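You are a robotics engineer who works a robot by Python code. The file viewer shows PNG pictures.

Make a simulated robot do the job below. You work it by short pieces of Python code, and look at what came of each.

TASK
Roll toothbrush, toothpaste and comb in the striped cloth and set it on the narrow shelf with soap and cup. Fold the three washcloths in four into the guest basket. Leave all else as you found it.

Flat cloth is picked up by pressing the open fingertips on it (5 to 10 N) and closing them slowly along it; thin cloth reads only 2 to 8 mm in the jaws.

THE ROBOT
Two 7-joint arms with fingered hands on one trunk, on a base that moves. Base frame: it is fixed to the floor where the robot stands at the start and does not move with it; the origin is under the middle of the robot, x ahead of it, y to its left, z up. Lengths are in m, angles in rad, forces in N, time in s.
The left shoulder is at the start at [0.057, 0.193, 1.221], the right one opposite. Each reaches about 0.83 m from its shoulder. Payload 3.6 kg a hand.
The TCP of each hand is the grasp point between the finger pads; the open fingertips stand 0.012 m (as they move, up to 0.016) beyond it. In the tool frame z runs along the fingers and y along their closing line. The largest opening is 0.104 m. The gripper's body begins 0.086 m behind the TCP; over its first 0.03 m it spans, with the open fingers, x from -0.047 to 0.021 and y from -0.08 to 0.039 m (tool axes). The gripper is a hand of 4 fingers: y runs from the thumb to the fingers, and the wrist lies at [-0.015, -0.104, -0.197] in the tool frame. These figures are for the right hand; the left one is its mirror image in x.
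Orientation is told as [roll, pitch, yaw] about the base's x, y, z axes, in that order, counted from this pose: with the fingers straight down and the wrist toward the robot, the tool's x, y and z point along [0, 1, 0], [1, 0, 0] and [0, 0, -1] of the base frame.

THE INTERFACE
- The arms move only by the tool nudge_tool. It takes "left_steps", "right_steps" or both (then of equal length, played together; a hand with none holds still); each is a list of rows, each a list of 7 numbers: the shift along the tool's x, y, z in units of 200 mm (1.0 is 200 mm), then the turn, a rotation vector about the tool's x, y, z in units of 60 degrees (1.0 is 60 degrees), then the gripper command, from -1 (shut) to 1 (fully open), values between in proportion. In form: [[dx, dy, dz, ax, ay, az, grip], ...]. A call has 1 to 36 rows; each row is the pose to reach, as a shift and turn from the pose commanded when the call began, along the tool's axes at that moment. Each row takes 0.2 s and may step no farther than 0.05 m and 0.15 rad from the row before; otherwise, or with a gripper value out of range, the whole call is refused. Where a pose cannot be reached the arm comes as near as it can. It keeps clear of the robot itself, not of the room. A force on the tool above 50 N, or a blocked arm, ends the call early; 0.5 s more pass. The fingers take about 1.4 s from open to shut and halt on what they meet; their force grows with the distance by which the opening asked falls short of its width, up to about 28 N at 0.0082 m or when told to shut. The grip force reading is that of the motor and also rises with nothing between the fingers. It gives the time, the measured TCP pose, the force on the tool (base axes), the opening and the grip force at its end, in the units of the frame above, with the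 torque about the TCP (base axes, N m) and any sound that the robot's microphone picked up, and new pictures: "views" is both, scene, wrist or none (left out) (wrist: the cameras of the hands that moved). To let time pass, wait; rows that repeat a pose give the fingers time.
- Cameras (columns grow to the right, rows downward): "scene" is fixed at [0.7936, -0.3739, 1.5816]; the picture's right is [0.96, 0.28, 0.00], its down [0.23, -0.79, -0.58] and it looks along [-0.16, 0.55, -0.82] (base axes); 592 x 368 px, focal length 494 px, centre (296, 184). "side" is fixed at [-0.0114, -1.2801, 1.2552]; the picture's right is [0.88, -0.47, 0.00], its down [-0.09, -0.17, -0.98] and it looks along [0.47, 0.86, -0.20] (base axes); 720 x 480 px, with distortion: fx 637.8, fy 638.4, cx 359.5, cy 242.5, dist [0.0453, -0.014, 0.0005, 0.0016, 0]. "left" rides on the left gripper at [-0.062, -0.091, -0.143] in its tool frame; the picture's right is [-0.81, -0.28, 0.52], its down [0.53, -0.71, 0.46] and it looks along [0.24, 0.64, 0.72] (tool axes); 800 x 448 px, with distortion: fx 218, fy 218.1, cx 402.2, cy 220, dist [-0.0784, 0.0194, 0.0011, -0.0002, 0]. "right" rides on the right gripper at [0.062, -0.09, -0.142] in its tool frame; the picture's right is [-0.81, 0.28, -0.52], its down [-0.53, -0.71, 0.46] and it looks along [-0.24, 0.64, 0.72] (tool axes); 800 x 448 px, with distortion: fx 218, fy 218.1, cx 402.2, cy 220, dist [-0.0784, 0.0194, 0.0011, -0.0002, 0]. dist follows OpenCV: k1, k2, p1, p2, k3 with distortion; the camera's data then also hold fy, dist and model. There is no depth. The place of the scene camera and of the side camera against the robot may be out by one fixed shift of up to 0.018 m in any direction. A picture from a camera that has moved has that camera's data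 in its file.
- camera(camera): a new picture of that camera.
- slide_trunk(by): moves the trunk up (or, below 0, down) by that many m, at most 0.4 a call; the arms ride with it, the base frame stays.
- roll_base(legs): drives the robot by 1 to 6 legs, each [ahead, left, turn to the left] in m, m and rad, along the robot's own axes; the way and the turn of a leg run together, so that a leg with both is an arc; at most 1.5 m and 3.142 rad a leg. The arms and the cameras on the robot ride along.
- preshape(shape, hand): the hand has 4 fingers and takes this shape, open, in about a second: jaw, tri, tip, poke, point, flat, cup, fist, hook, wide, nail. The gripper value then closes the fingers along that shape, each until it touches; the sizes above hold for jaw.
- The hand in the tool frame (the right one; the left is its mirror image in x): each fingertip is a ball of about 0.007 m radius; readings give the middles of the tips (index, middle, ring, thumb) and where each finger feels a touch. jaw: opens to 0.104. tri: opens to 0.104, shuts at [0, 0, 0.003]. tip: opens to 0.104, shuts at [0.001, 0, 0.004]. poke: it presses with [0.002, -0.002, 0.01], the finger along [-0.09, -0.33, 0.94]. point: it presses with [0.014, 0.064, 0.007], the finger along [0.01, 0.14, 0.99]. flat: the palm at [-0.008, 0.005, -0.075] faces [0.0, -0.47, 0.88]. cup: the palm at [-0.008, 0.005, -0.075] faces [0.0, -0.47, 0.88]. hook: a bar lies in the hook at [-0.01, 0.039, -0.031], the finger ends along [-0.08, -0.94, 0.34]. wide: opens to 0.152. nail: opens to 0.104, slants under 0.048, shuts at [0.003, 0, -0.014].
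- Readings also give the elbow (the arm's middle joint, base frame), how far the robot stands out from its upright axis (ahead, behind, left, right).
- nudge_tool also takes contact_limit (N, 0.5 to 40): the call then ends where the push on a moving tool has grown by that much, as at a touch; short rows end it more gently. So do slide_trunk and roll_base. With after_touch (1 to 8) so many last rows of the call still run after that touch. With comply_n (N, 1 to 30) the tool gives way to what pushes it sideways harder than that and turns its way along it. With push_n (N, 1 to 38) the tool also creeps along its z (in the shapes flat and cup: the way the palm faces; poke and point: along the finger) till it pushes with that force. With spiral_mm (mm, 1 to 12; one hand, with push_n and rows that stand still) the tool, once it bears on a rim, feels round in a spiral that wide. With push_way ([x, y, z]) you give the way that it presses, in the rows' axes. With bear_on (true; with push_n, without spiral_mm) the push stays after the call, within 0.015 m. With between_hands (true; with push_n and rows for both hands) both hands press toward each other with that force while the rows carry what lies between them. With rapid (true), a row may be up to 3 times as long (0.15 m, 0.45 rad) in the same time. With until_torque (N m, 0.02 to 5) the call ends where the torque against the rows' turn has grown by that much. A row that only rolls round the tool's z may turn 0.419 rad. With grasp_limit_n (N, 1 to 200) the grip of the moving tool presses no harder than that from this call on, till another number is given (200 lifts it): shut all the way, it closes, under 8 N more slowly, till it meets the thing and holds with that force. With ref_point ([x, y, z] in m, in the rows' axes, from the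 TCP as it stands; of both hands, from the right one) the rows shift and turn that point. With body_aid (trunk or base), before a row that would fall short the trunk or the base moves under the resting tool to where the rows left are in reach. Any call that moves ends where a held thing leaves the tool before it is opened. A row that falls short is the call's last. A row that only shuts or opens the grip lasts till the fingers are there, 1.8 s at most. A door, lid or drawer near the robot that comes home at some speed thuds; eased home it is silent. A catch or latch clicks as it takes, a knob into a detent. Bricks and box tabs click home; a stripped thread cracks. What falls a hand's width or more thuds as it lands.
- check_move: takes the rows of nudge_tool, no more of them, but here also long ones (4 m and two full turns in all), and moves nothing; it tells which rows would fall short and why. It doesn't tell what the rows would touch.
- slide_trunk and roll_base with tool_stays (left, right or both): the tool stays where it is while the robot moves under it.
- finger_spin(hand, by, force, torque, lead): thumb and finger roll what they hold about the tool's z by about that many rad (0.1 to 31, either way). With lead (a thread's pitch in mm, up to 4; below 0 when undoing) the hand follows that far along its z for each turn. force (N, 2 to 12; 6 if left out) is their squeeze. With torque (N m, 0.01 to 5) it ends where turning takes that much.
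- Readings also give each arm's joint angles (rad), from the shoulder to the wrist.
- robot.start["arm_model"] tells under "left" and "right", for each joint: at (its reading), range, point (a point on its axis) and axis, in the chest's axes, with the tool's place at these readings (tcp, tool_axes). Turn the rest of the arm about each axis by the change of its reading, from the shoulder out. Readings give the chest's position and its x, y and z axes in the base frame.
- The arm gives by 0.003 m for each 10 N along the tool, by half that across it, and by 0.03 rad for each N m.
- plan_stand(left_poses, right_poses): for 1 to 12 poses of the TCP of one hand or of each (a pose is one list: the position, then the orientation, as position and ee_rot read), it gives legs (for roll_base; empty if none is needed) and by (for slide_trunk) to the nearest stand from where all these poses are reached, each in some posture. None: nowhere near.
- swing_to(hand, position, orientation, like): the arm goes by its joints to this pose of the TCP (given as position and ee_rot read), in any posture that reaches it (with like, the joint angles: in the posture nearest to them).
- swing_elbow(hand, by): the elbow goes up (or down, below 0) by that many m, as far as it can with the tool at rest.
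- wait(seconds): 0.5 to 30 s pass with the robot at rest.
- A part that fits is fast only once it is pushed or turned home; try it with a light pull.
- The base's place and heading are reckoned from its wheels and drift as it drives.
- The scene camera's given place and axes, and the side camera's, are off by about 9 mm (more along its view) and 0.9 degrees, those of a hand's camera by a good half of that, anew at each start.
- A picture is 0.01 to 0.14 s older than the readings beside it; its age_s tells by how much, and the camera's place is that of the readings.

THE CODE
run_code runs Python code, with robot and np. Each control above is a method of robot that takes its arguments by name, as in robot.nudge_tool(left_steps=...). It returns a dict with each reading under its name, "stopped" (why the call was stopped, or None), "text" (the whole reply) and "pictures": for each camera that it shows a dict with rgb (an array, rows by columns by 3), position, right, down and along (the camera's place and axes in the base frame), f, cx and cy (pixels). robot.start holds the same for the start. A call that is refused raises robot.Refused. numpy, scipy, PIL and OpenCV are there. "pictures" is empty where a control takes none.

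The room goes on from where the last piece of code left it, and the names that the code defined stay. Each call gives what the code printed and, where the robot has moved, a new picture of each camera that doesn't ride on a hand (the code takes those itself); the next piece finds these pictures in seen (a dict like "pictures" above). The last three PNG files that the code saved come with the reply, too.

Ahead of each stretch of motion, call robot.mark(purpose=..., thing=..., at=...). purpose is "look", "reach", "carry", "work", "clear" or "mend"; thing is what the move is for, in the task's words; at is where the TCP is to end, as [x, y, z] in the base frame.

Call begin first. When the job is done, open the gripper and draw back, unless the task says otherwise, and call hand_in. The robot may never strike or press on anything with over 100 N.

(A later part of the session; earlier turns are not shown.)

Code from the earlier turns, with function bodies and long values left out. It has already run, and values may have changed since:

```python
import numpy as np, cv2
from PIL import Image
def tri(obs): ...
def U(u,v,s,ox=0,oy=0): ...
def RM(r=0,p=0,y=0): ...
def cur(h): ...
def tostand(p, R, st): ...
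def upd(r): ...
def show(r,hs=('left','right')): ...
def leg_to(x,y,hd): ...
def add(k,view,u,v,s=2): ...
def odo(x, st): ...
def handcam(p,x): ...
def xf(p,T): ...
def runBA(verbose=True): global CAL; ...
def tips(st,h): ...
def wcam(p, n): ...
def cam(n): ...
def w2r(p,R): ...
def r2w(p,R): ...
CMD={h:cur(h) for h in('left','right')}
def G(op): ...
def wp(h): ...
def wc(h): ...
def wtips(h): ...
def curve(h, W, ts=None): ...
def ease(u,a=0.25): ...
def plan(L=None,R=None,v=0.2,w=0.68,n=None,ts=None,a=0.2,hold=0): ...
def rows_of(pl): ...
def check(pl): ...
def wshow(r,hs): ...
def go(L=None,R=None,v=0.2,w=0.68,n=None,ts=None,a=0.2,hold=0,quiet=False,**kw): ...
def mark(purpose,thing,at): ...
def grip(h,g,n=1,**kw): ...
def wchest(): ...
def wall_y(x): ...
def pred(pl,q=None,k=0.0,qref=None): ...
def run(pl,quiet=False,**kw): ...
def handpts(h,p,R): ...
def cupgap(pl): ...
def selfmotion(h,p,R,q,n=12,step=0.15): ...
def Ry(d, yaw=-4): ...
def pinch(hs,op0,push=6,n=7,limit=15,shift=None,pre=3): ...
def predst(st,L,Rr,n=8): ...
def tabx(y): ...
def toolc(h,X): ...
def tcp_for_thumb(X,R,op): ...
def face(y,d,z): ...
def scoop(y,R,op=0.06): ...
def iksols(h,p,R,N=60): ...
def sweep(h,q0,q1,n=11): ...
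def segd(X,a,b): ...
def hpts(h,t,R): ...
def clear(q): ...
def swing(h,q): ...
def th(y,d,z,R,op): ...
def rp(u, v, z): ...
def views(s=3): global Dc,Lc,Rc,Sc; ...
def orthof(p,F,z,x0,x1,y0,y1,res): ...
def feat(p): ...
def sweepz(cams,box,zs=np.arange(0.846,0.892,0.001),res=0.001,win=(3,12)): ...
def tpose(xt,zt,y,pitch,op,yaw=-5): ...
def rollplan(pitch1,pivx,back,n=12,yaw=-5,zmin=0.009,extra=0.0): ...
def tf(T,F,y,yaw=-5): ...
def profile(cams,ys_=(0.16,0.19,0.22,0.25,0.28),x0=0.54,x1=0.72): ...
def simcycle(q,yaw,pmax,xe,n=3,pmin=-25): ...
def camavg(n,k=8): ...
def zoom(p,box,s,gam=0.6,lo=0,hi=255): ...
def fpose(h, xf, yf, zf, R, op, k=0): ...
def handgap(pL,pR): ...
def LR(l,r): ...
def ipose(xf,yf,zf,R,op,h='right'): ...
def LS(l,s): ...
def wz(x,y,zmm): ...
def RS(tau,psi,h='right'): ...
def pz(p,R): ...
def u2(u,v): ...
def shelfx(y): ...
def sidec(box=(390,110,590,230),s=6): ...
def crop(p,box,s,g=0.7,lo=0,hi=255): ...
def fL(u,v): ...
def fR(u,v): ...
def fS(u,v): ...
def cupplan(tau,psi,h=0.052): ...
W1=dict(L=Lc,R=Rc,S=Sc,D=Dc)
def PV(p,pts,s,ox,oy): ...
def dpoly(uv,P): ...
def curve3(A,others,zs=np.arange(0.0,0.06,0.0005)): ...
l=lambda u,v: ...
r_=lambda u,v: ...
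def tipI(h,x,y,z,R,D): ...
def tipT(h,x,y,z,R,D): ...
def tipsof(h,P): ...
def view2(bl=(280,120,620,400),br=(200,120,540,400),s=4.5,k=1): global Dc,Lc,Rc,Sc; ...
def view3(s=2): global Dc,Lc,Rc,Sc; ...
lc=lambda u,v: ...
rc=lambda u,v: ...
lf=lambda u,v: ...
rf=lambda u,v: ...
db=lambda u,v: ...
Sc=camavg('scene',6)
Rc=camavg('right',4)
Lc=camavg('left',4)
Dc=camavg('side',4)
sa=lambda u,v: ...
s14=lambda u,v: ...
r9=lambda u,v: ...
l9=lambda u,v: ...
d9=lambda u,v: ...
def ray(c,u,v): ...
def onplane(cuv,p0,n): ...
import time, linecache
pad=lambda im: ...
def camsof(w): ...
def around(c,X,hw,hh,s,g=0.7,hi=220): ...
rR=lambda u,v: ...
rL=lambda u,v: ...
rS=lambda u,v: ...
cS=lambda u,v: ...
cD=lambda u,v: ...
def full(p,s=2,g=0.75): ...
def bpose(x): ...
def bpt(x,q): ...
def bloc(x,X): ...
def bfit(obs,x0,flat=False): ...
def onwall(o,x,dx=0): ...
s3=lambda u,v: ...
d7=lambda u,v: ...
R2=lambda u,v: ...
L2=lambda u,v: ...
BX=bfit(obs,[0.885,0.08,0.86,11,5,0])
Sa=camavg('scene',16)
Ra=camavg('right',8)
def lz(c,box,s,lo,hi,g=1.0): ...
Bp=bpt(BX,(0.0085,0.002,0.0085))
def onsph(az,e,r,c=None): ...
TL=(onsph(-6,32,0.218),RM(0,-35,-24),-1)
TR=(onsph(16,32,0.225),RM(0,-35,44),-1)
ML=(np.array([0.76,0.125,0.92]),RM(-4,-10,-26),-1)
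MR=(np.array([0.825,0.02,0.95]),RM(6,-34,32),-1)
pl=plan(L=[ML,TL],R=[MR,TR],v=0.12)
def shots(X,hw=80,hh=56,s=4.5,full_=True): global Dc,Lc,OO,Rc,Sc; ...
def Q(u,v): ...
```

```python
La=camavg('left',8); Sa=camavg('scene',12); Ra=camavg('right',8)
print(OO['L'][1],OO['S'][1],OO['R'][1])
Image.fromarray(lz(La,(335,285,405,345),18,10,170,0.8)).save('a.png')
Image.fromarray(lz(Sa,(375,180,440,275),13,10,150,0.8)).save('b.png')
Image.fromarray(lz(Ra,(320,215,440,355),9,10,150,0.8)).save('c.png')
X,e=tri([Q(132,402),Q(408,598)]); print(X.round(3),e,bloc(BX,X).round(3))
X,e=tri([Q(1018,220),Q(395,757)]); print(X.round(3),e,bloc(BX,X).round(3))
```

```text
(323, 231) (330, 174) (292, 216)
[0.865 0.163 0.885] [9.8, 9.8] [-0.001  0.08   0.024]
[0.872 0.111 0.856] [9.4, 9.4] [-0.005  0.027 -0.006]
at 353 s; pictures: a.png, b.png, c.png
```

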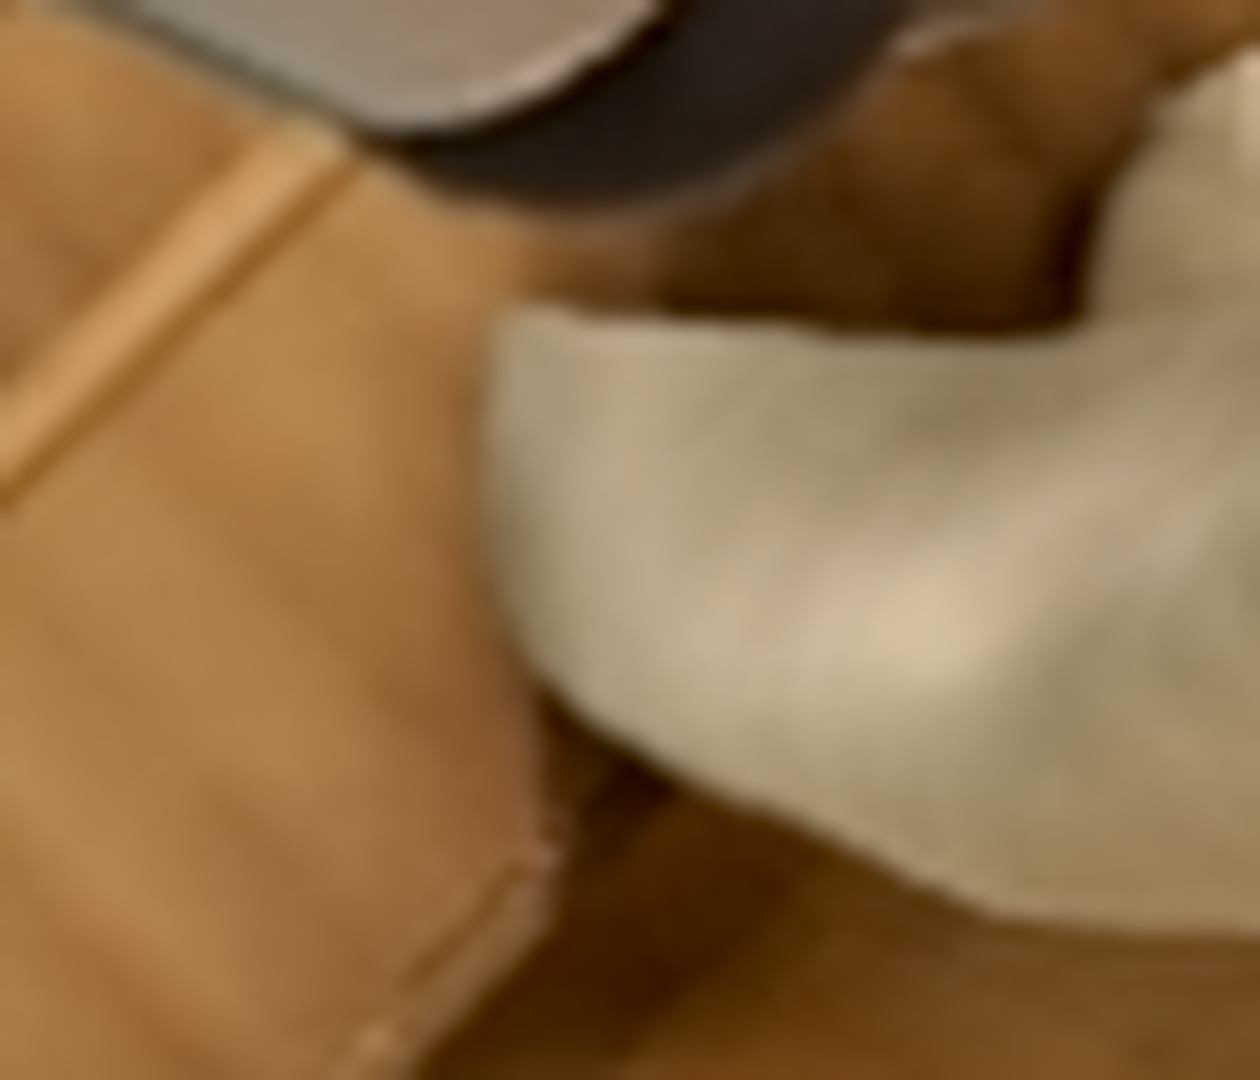

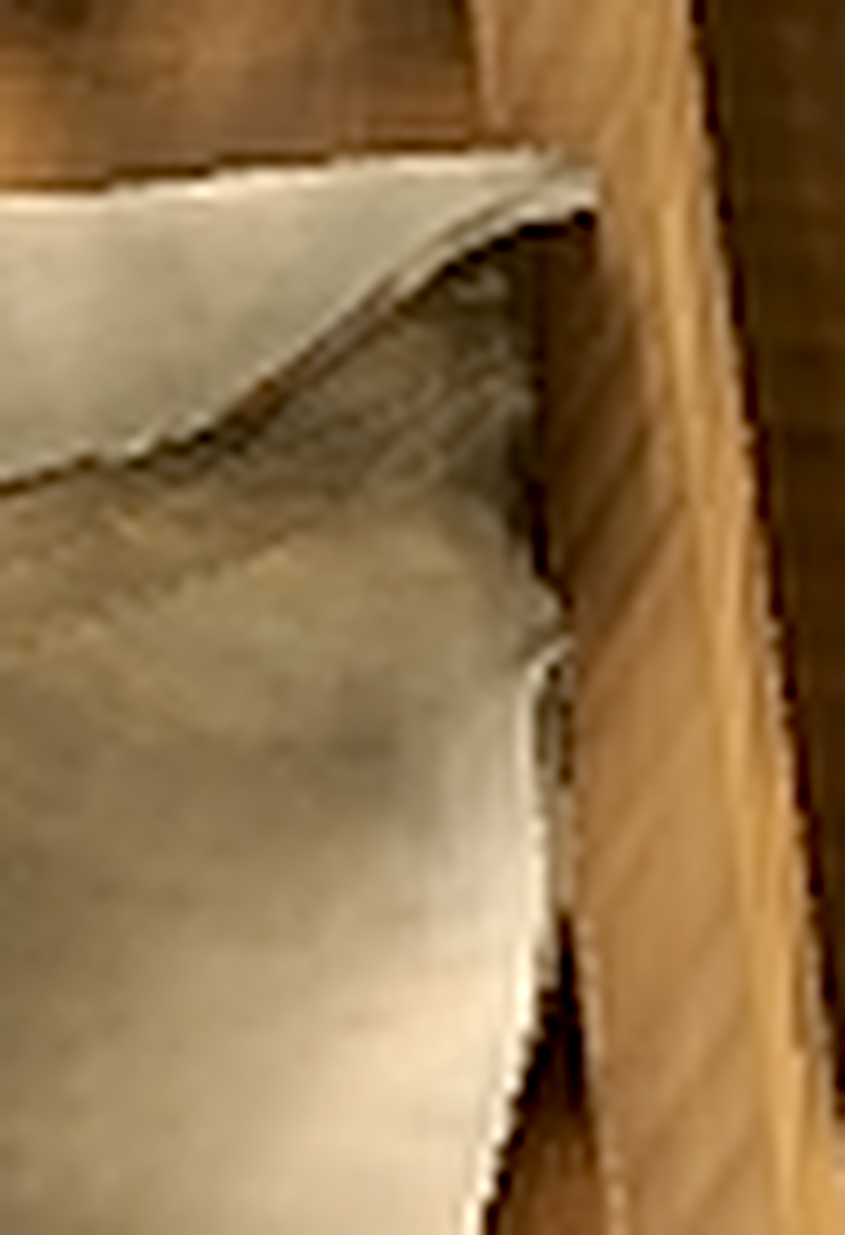

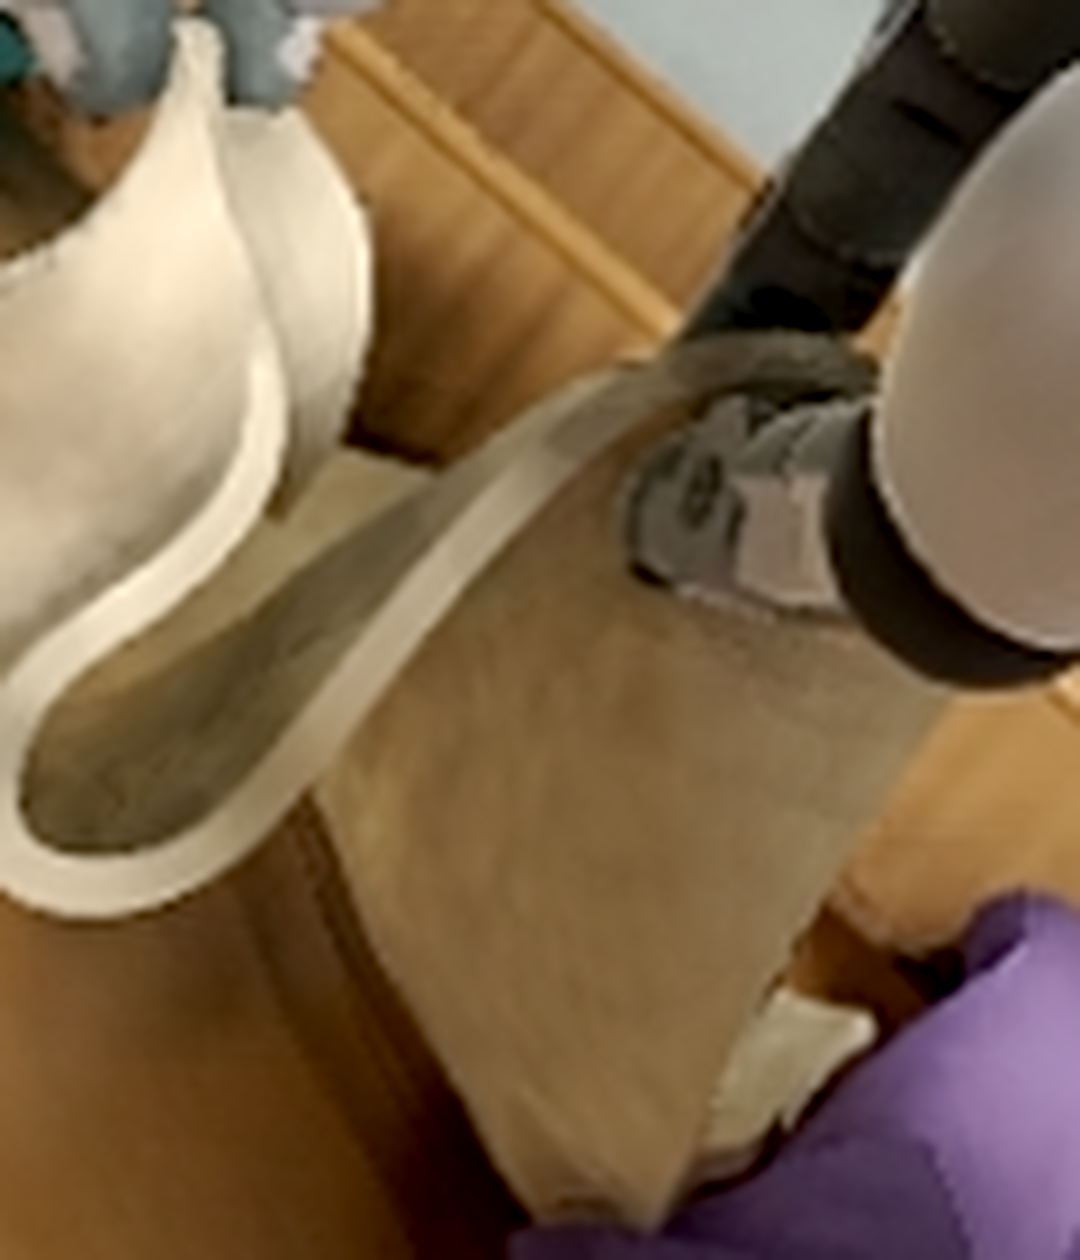

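```python
shots([0.86,0.08,0.88])
Rp=RM(20,0,-76.7)
cP=bpt(BX,(-0.03,0.003,0)); print(cP)
HL=(np.array([cP[0]-0.012,cP[1]+0.005,0.955]),Rp,G(0.05))
p0,R0_=wc('left')
L1=(p0+[0.0,0.03,0.0],RM(2,-30,-30),G(0.02)); L2=(np.array([0.76,0.11,1.02]),RM(12,-14,-55),G(0.05))
R1=(np.array([0.715,0.0,0.95]),RM(0,-35,36),-1)
pl=plan(L=[L1,L2,HL],R=[R1],v=0.12)
print(len(pl['left']),'min gap',min(handgap(a,b) for a,b in zip(pl['left'],pl['right'])))
pred(pl); check(pl)
PP=(np.array([cP[0],cP[1],0.862]),Rp,G(0.05)); print(handgap(PP,R1)); pred({'left':pl['left']+[PP]});
```

```text
[0.85315653 0.08107626 0.8644508 ]
16 min gap 0.018199300804711223
left end q [ 1.32  0.32 -0.55  1.28  1.03 -1.34 -1.06] err 0.0001 elbow end [0.502 0.257 1.056] min wall gap elbow 0.017 wrist 0.096 min elbow z 0.919
right end q [ 1.72  0.73 -1.89  2.11 -0.27 -0.87  1.71] err 0.0001 elbow end [ 0.528 -0.399  1.149] min wall gap elbow 0.715 wrist 0.447 min elbow z 1.149
check 16 rows: every row is in reach
0.06013178583148799
left end q [ 1.25  0.25 -0.57  1.04  1.02 -1.14 -1.25] err 0.0001 elbow end [0.495 0.234 1.035] min wall gap elbow 0.017 wrist 0.096 min elbow z 0.919
at 353 s; pictures: scene, side, c.png, a.png, b.png
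```

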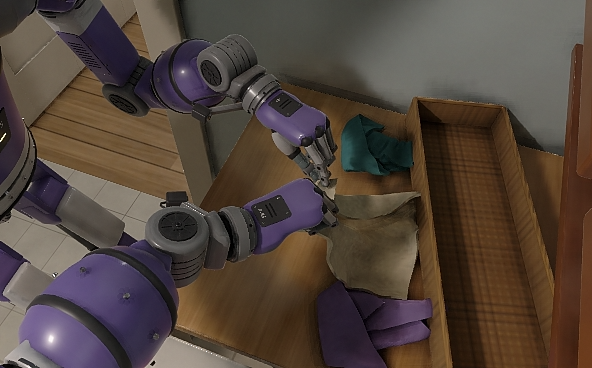

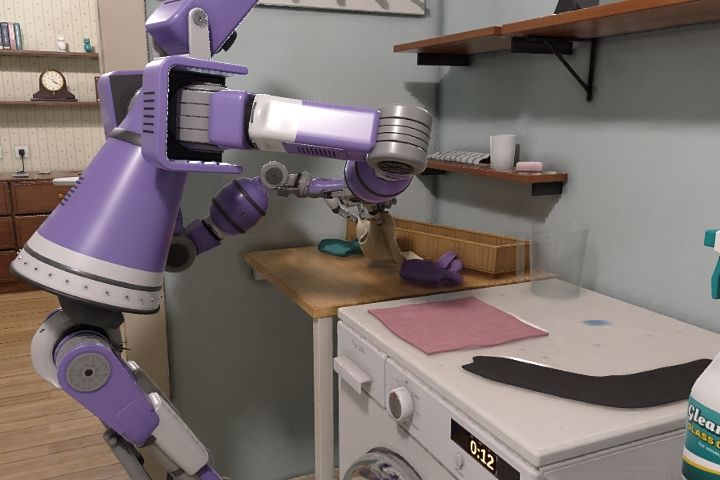

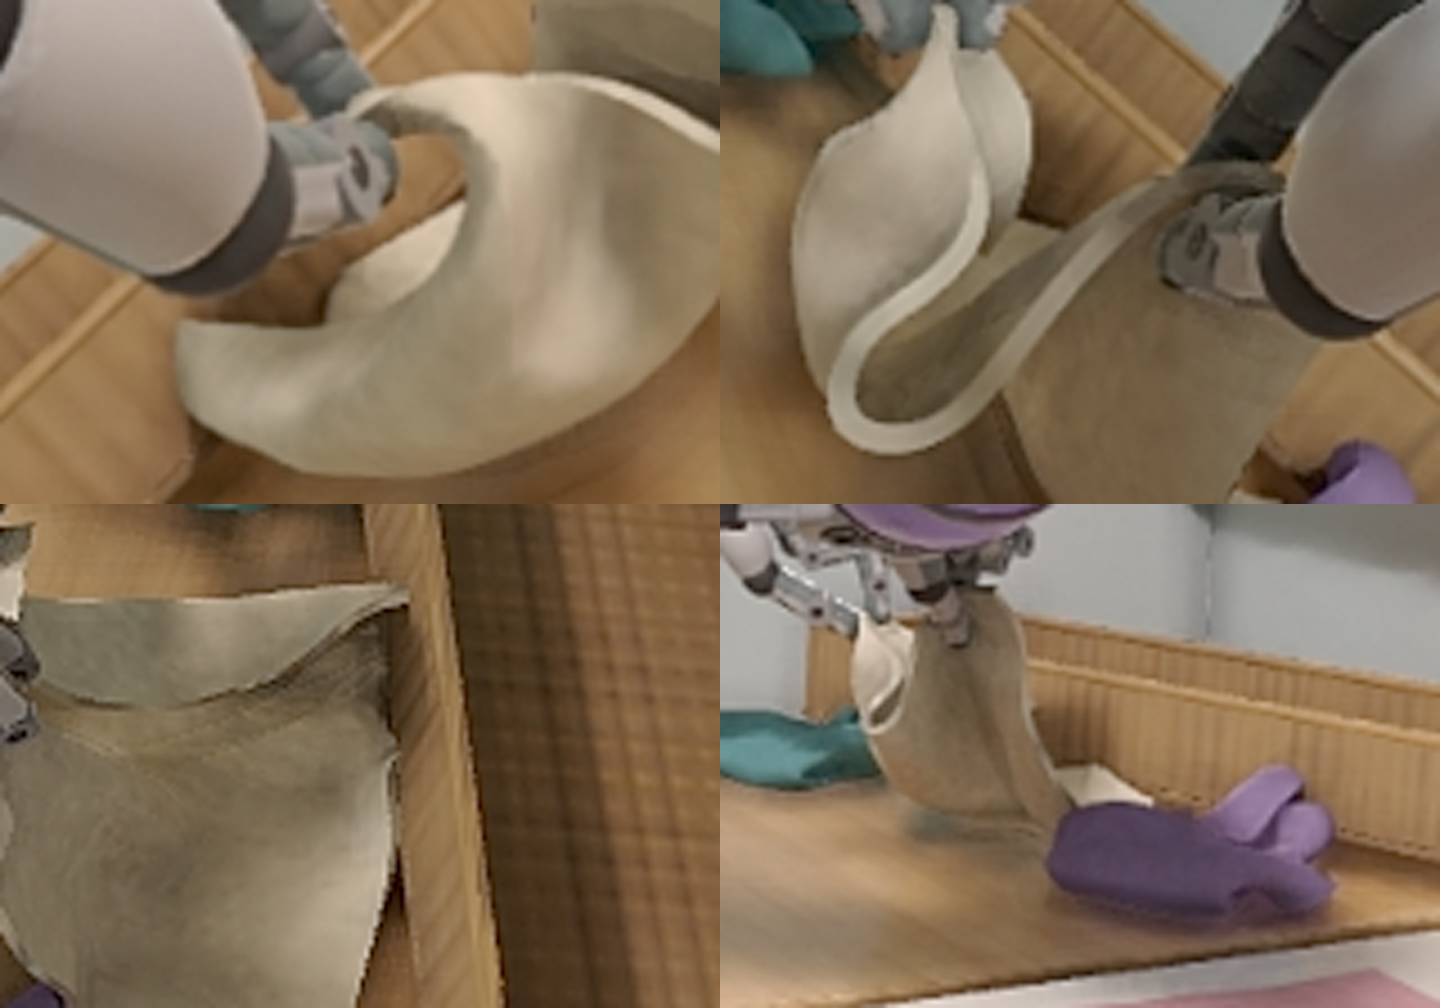

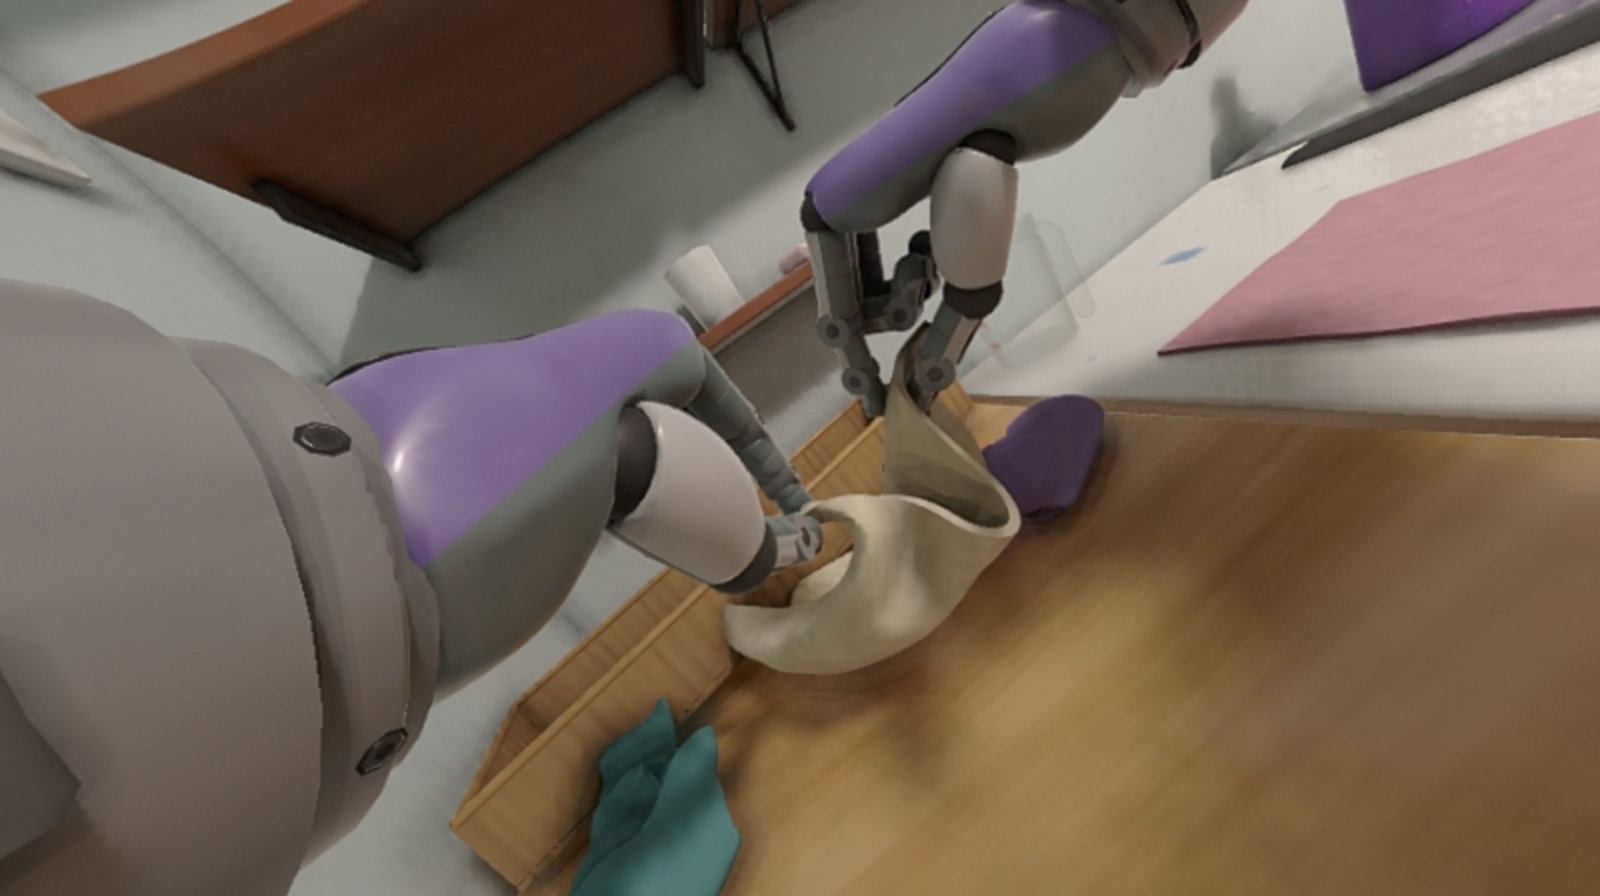

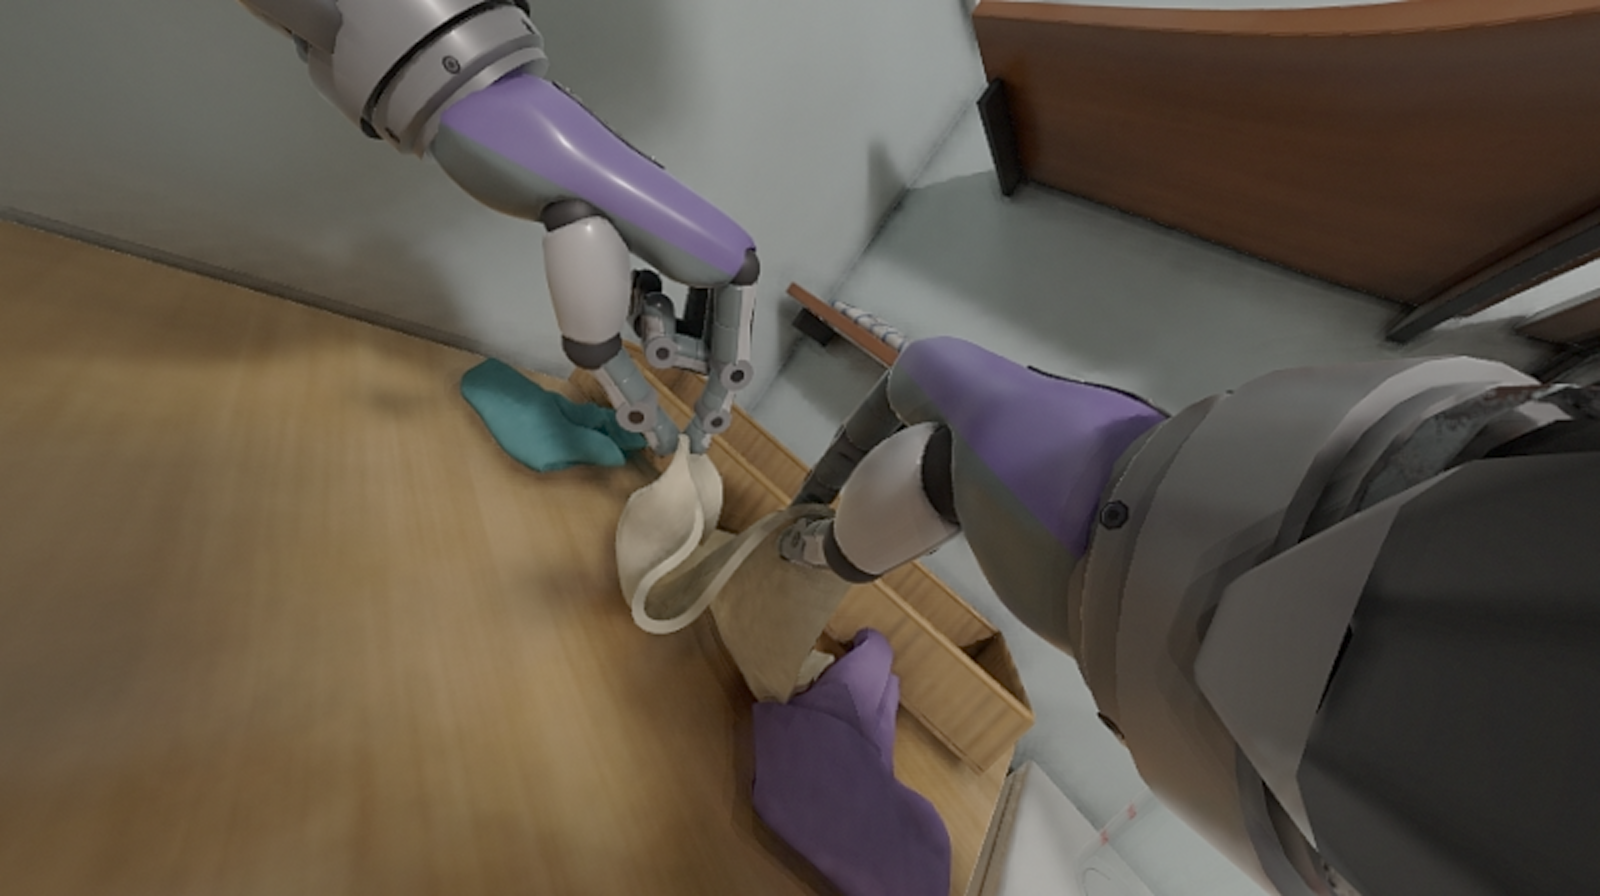

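```python
def elb(pl,h='left',**k):
    o=pred({h:pl[h]},**k)[h]
    for x in o[::max(1,len(o)//8)]: print('   ',x[2][3].round(3),x[2][5].round(3),x[0].round(2))
elb(pl)
L1=(p0+[0.01,0.02,0.0],RM(3,-32,-26),G(0.025)); L2=(np.array([0.79,0.085,1.005]),RM(14,-18,-45),G(0.05))
pl=plan(L=[L1,L2,HL],R=[R1],v=0.12); print(len(pl['left']),'min gap',min(handgap(a,b) for a,b in zip(pl['left'],pl['right']))); elb(pl)
```

```text
left end q [ 1.32  0.32 -0.55  1.28  1.03 -1.34 -1.06] err 0.0001 elbow end [0.502 0.257 1.056] min wall gap elbow 0.017 wrist 0.096 min elbow z 0.919
    [0.302 0.226 0.919] [0.534 0.165 1.082] [ 0.48  0.23 -0.17  2.25  0.45 -1.02 -0.12]
    [0.314 0.256 0.929] [0.543 0.191 1.093] [ 0.53  0.32 -0.13  2.23  0.59 -1.08 -0.14]
    [0.343 0.285 0.948] [0.566 0.208 1.116] [ 0.64  0.41 -0.15  2.17  0.74 -1.18 -0.21]
    [0.393 0.303 0.98 ] [0.607 0.216 1.155] [ 0.85  0.47 -0.21  2.05  0.88 -1.3  -0.3 ]
    [0.435 0.305 1.012] [0.65  0.217 1.184] [ 1.04  0.48 -0.3   1.88  0.99 -1.39 -0.45]
    [0.462 0.297 1.032] [0.691 0.209 1.186] [ 1.16  0.45 -0.38  1.7   1.03 -1.41 -0.65]
    [0.486 0.277 1.046] [0.734 0.191 1.168] [ 1.26  0.39 -0.48  1.47  1.04 -1.38 -0.87]
    [0.5   0.259 1.055] [0.762 0.177 1.148] [ 1.31  0.33 -0.54  1.3   1.03 -1.34 -1.04]
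14 min gap 0.01846101128005044
left end q [ 1.31  0.3  -0.52  1.28  1.01 -1.35 -1.07] err 0.0001 elbow end [0.502 0.252 1.053] min wall gap elbow 0.054 wrist 0.129 min elbow z 0.918
    [0.303 0.225 0.918] [0.534 0.164 1.082] [ 0.48  0.22 -0.17  2.25  0.44 -1.02 -0.12]
    [0.308 0.233 0.921] [0.539 0.172 1.086] [ 0.5   0.25 -0.15  2.24  0.46 -1.05 -0.12]
    [0.323 0.24  0.926] [0.55  0.175 1.093] [ 0.55  0.27 -0.16  2.21  0.47 -1.09 -0.13]
    [0.353 0.246 0.937] [0.573 0.173 1.11 ] [ 0.66  0.28 -0.2   2.15  0.49 -1.16 -0.15]
    [0.389 0.254 0.954] [0.603 0.173 1.13 ] [ 0.79  0.31 -0.24  2.05  0.55 -1.23 -0.2 ]
    [0.42  0.26  0.975] [0.634 0.174 1.149] [ 0.92  0.33 -0.28  1.94  0.63 -1.28 -0.28]
    [0.44  0.264 0.991] [0.658 0.174 1.159] [ 1.01  0.34 -0.32  1.85  0.7  -1.3  -0.37]
    [0.454 0.265 1.004] [0.678 0.175 1.164] [ 1.07  0.34 -0.36  1.76  0.76 -1.31 -0.47]
    [0.467 0.266 1.017] [0.698 0.176 1.166] [ 1.13  0.34 -0.39  1.66  0.82 -1.31 -0.58]
    [0.478 0.264 1.028] [0.718 0.176 1.164] [ 1.19  0.34 -0.43  1.56  0.88 -1.32 -0.71]
    [0.488 0.261 1.039] [0.737 0.176 1.16 ] [ 1.24  0.33 -0.46  1.46  0.93 -1.33 -0.84]
    [0.496 0.257 1.047] [0.753 0.176 1.153] [ 1.28  0.32 -0.49  1.36  0.98 -1.34 -0.97]
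    [0.5   0.254 1.052] [0.762 0.176 1.147] [ 1.3   0.31 -0.51  1.3   1.   -1.35 -1.04]
    [0.502 0.252 1.053] [0.765 0.175 1.145] [ 1.31  0.3  -0.52  1.28  1.01 -1.35 -1.07]
at 353 s; pictures: none, as the robot has not moved
```

```python
mark('mend','cream washcloth caught in the basket wall',PP[0])
r=run(pl); time.sleep(1.5); shots([0.86,0.08,0.87])
```

```text
t 356.3 stopped: None
  l [0.8407 0.0852 0.9549] rpy [ 19.9  -0.1 -76.8] F [-0.2, -0.4, 0.5] op 0.0485 gf 0.0 elb [0.503 0.25  1.052] q [ 1.3   0.29 -0.5   1.27  1.   -1.36 -1.08]
  r [7.131e-01 7.000e-04 9.510e-01] rpy [ -0.2 -34.8  35.6] F [-0.9, -0.1, -0.2] op 0.0025 gf 3.7 elb [ 0.529 -0.395  1.152] q [ 1.73  0.72 -1.9   2.12 -0.26 -0.89  1.71]
  | left joints allow a turn about the tool's z of: [0.873, -2.094]
  | right joints allow a turn about the tool's z of: [1.92, -5.411]
at 356 s; pictures: scene, side, c.png, a.png, b.png
```

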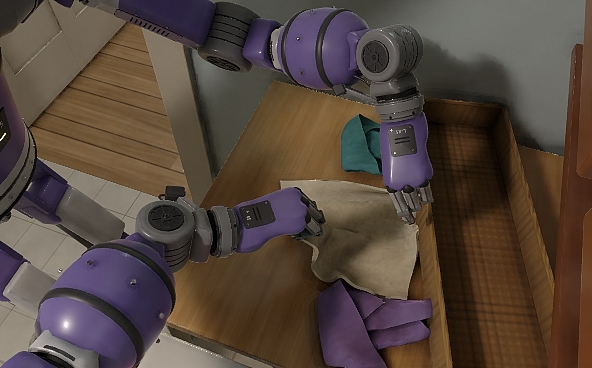

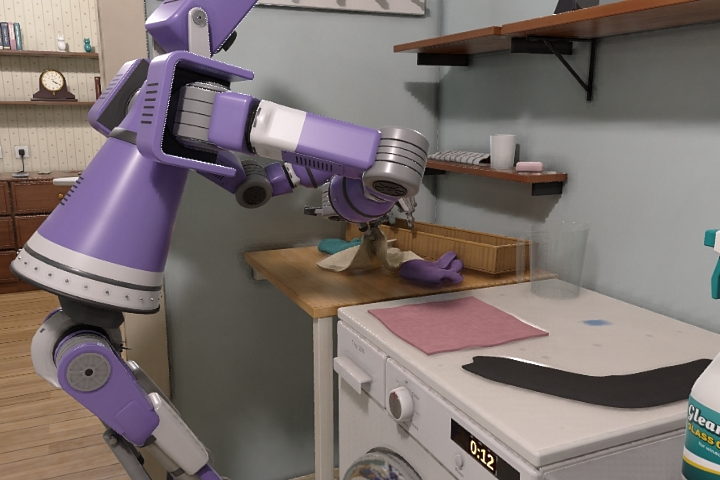

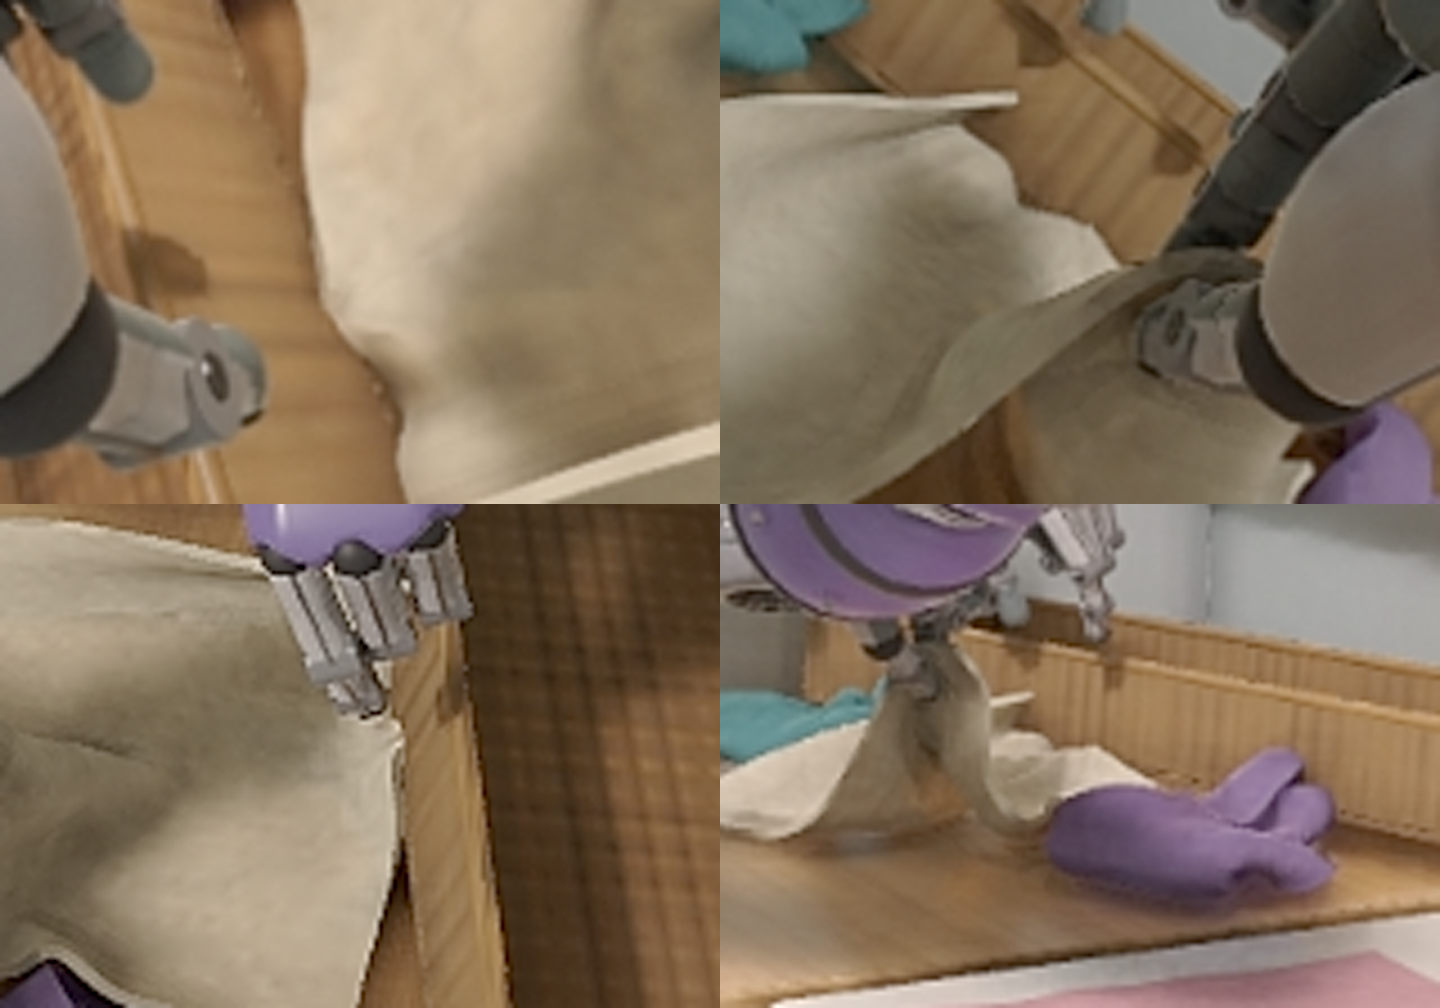

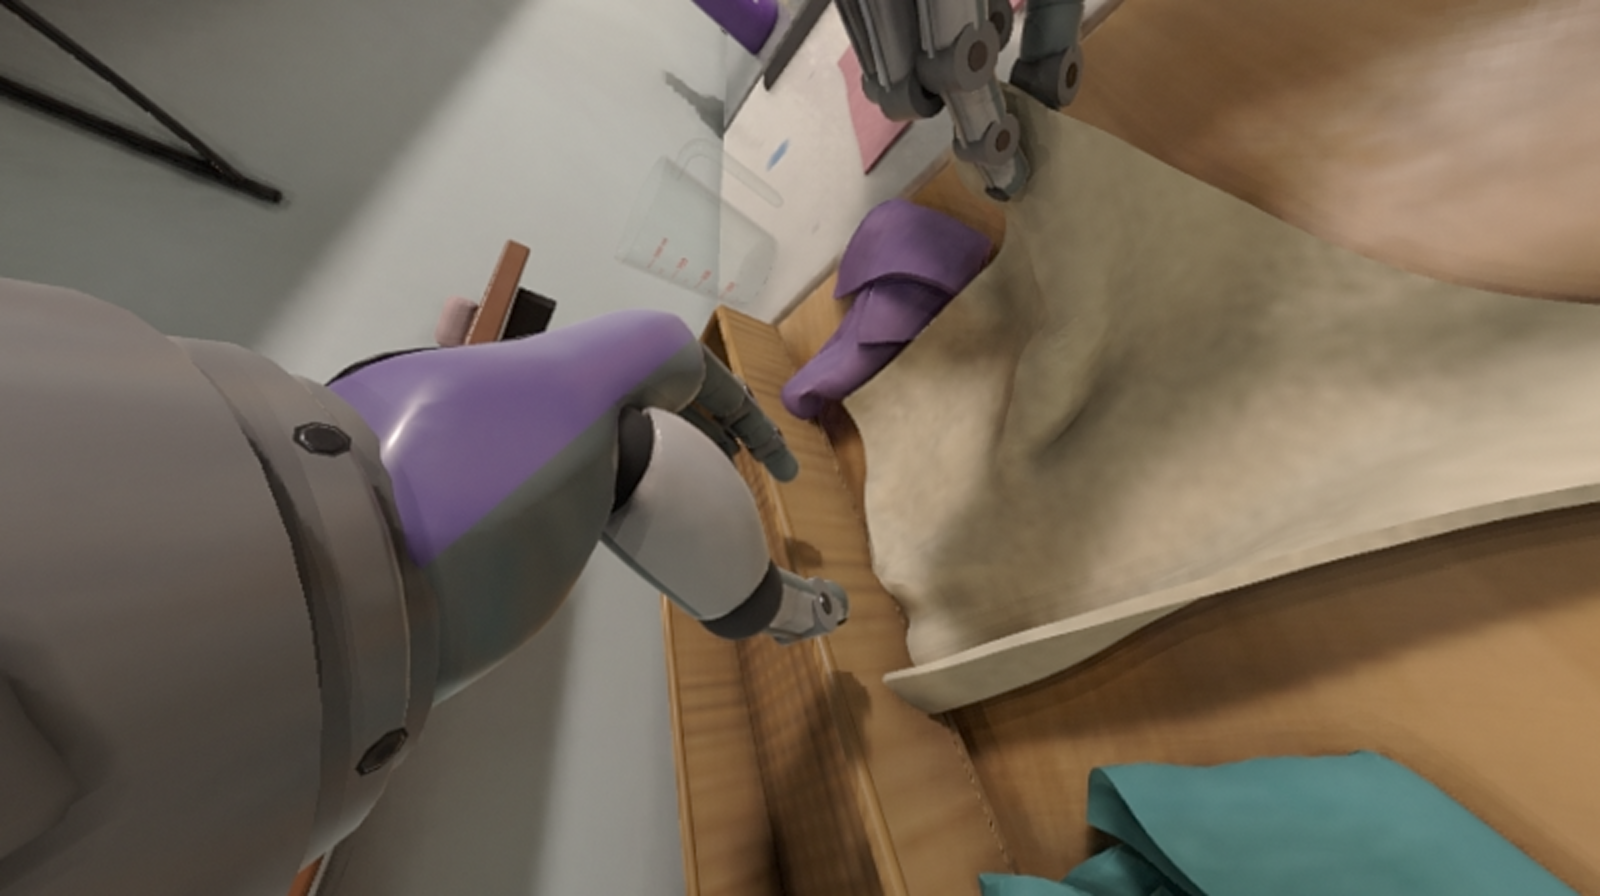

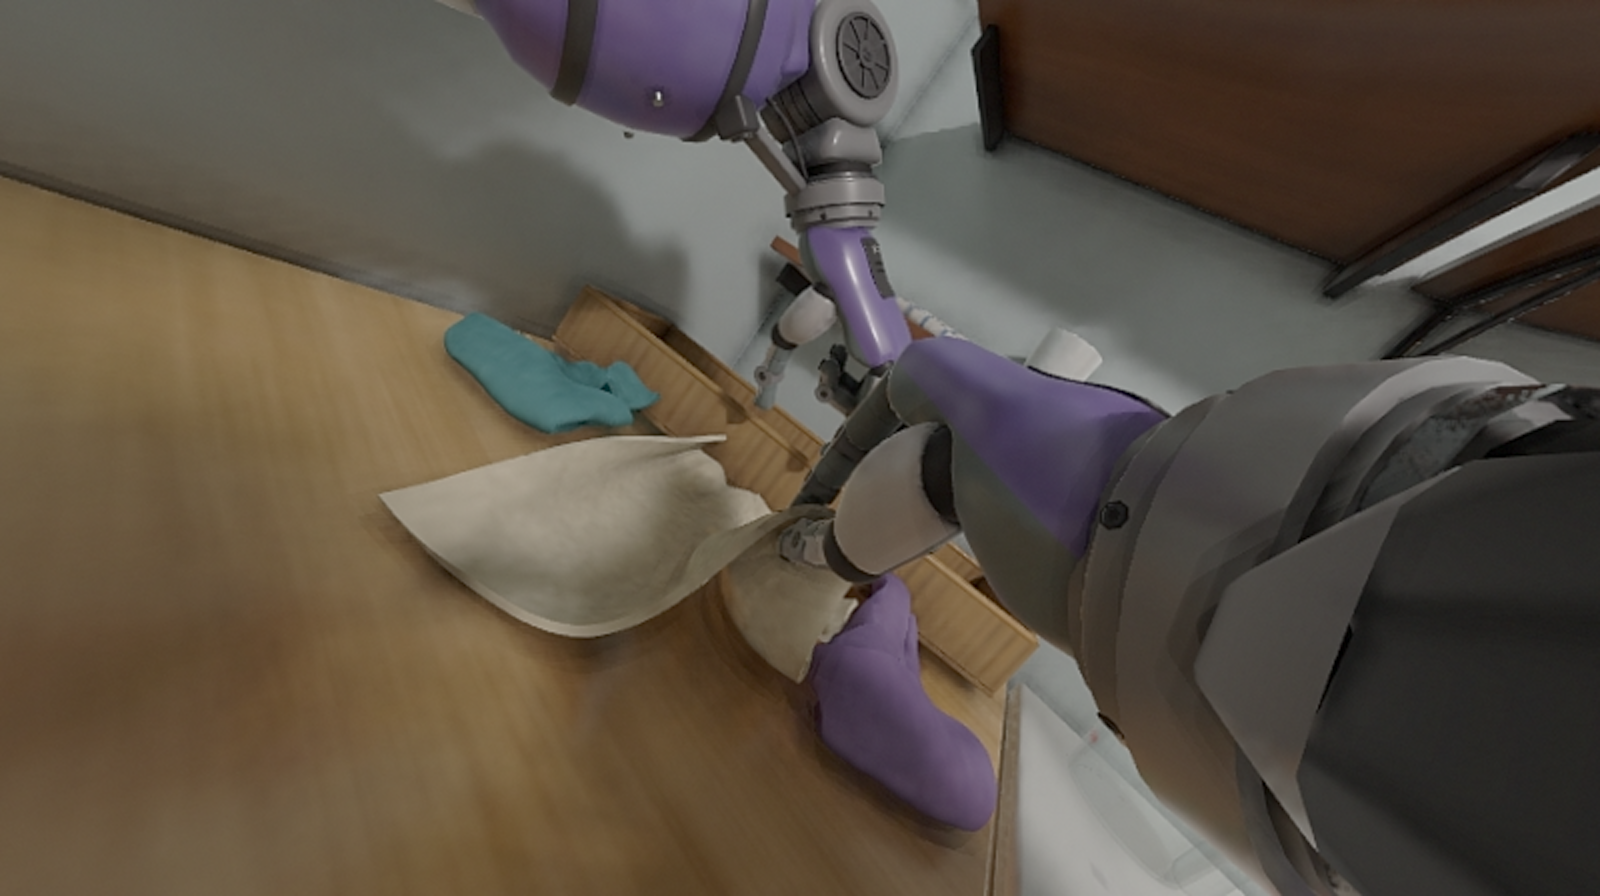

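```python
La=camavg('left',8); Ra=camavg('right',8)
Image.fromarray(lz(La,(405,190,505,375),7,10,190,0.8)).save('a.png')
Image.fromarray(lz(Ra,(310,195,410,275),13,10,150,0.8)).save('b.png')
for nm,a,b in [('B',(322,300),(1092,228)),('A',(392,400),(1018,203)),('A2',(398,460),(1000,158))]:
    X,e=tri([Q(*a),Q(*b)]); print(nm,X.round(3),e,bloc(BX,X).round(3),bloc(BX,onwall(Q(*a),BX)).round(3),bloc(BX,onwall(Q(*b),BX)).round(3))
X,e=tri([(Lc,)+U(885,680,2),Q(1017,97)]); print('corner',X.round(3),e,bloc(BX,X).round(3))
for o in [Q(250,100),Q(380,385),(Lc,)+U(960,740,2),(Lc,)+U(1010,860,2)]: print('seam',bloc(BX,onwall(o,BX)).round(3))
```

```text
B [0.871 0.088 0.876] [0.1, 0.1] [-0.012  0.006  0.013] [-0.    -0.002 -0.002] [0.    0.008 0.009]
A [0.862 0.115 0.866] [1.8, 1.8] [-0.013  0.034  0.003] [-0.     0.026 -0.012] [-0.     0.038 -0.003]
A2 [0.856 0.129 0.877] [2.0, 2.0] [-0.017  0.049  0.014] [-0.     0.041 -0.005] [0.    0.055 0.007]
corner [0.86  0.143 0.897] [0.6, 0.6] [-0.011  0.061  0.034]
seam [ 0.    -0.071 -0.007]
seam [ 0.     0.022 -0.01 ]
seam [ 0.     0.091 -0.012]
seam [ 0.     0.136 -0.011]
at 356 s; pictures: a.png, b.png
```

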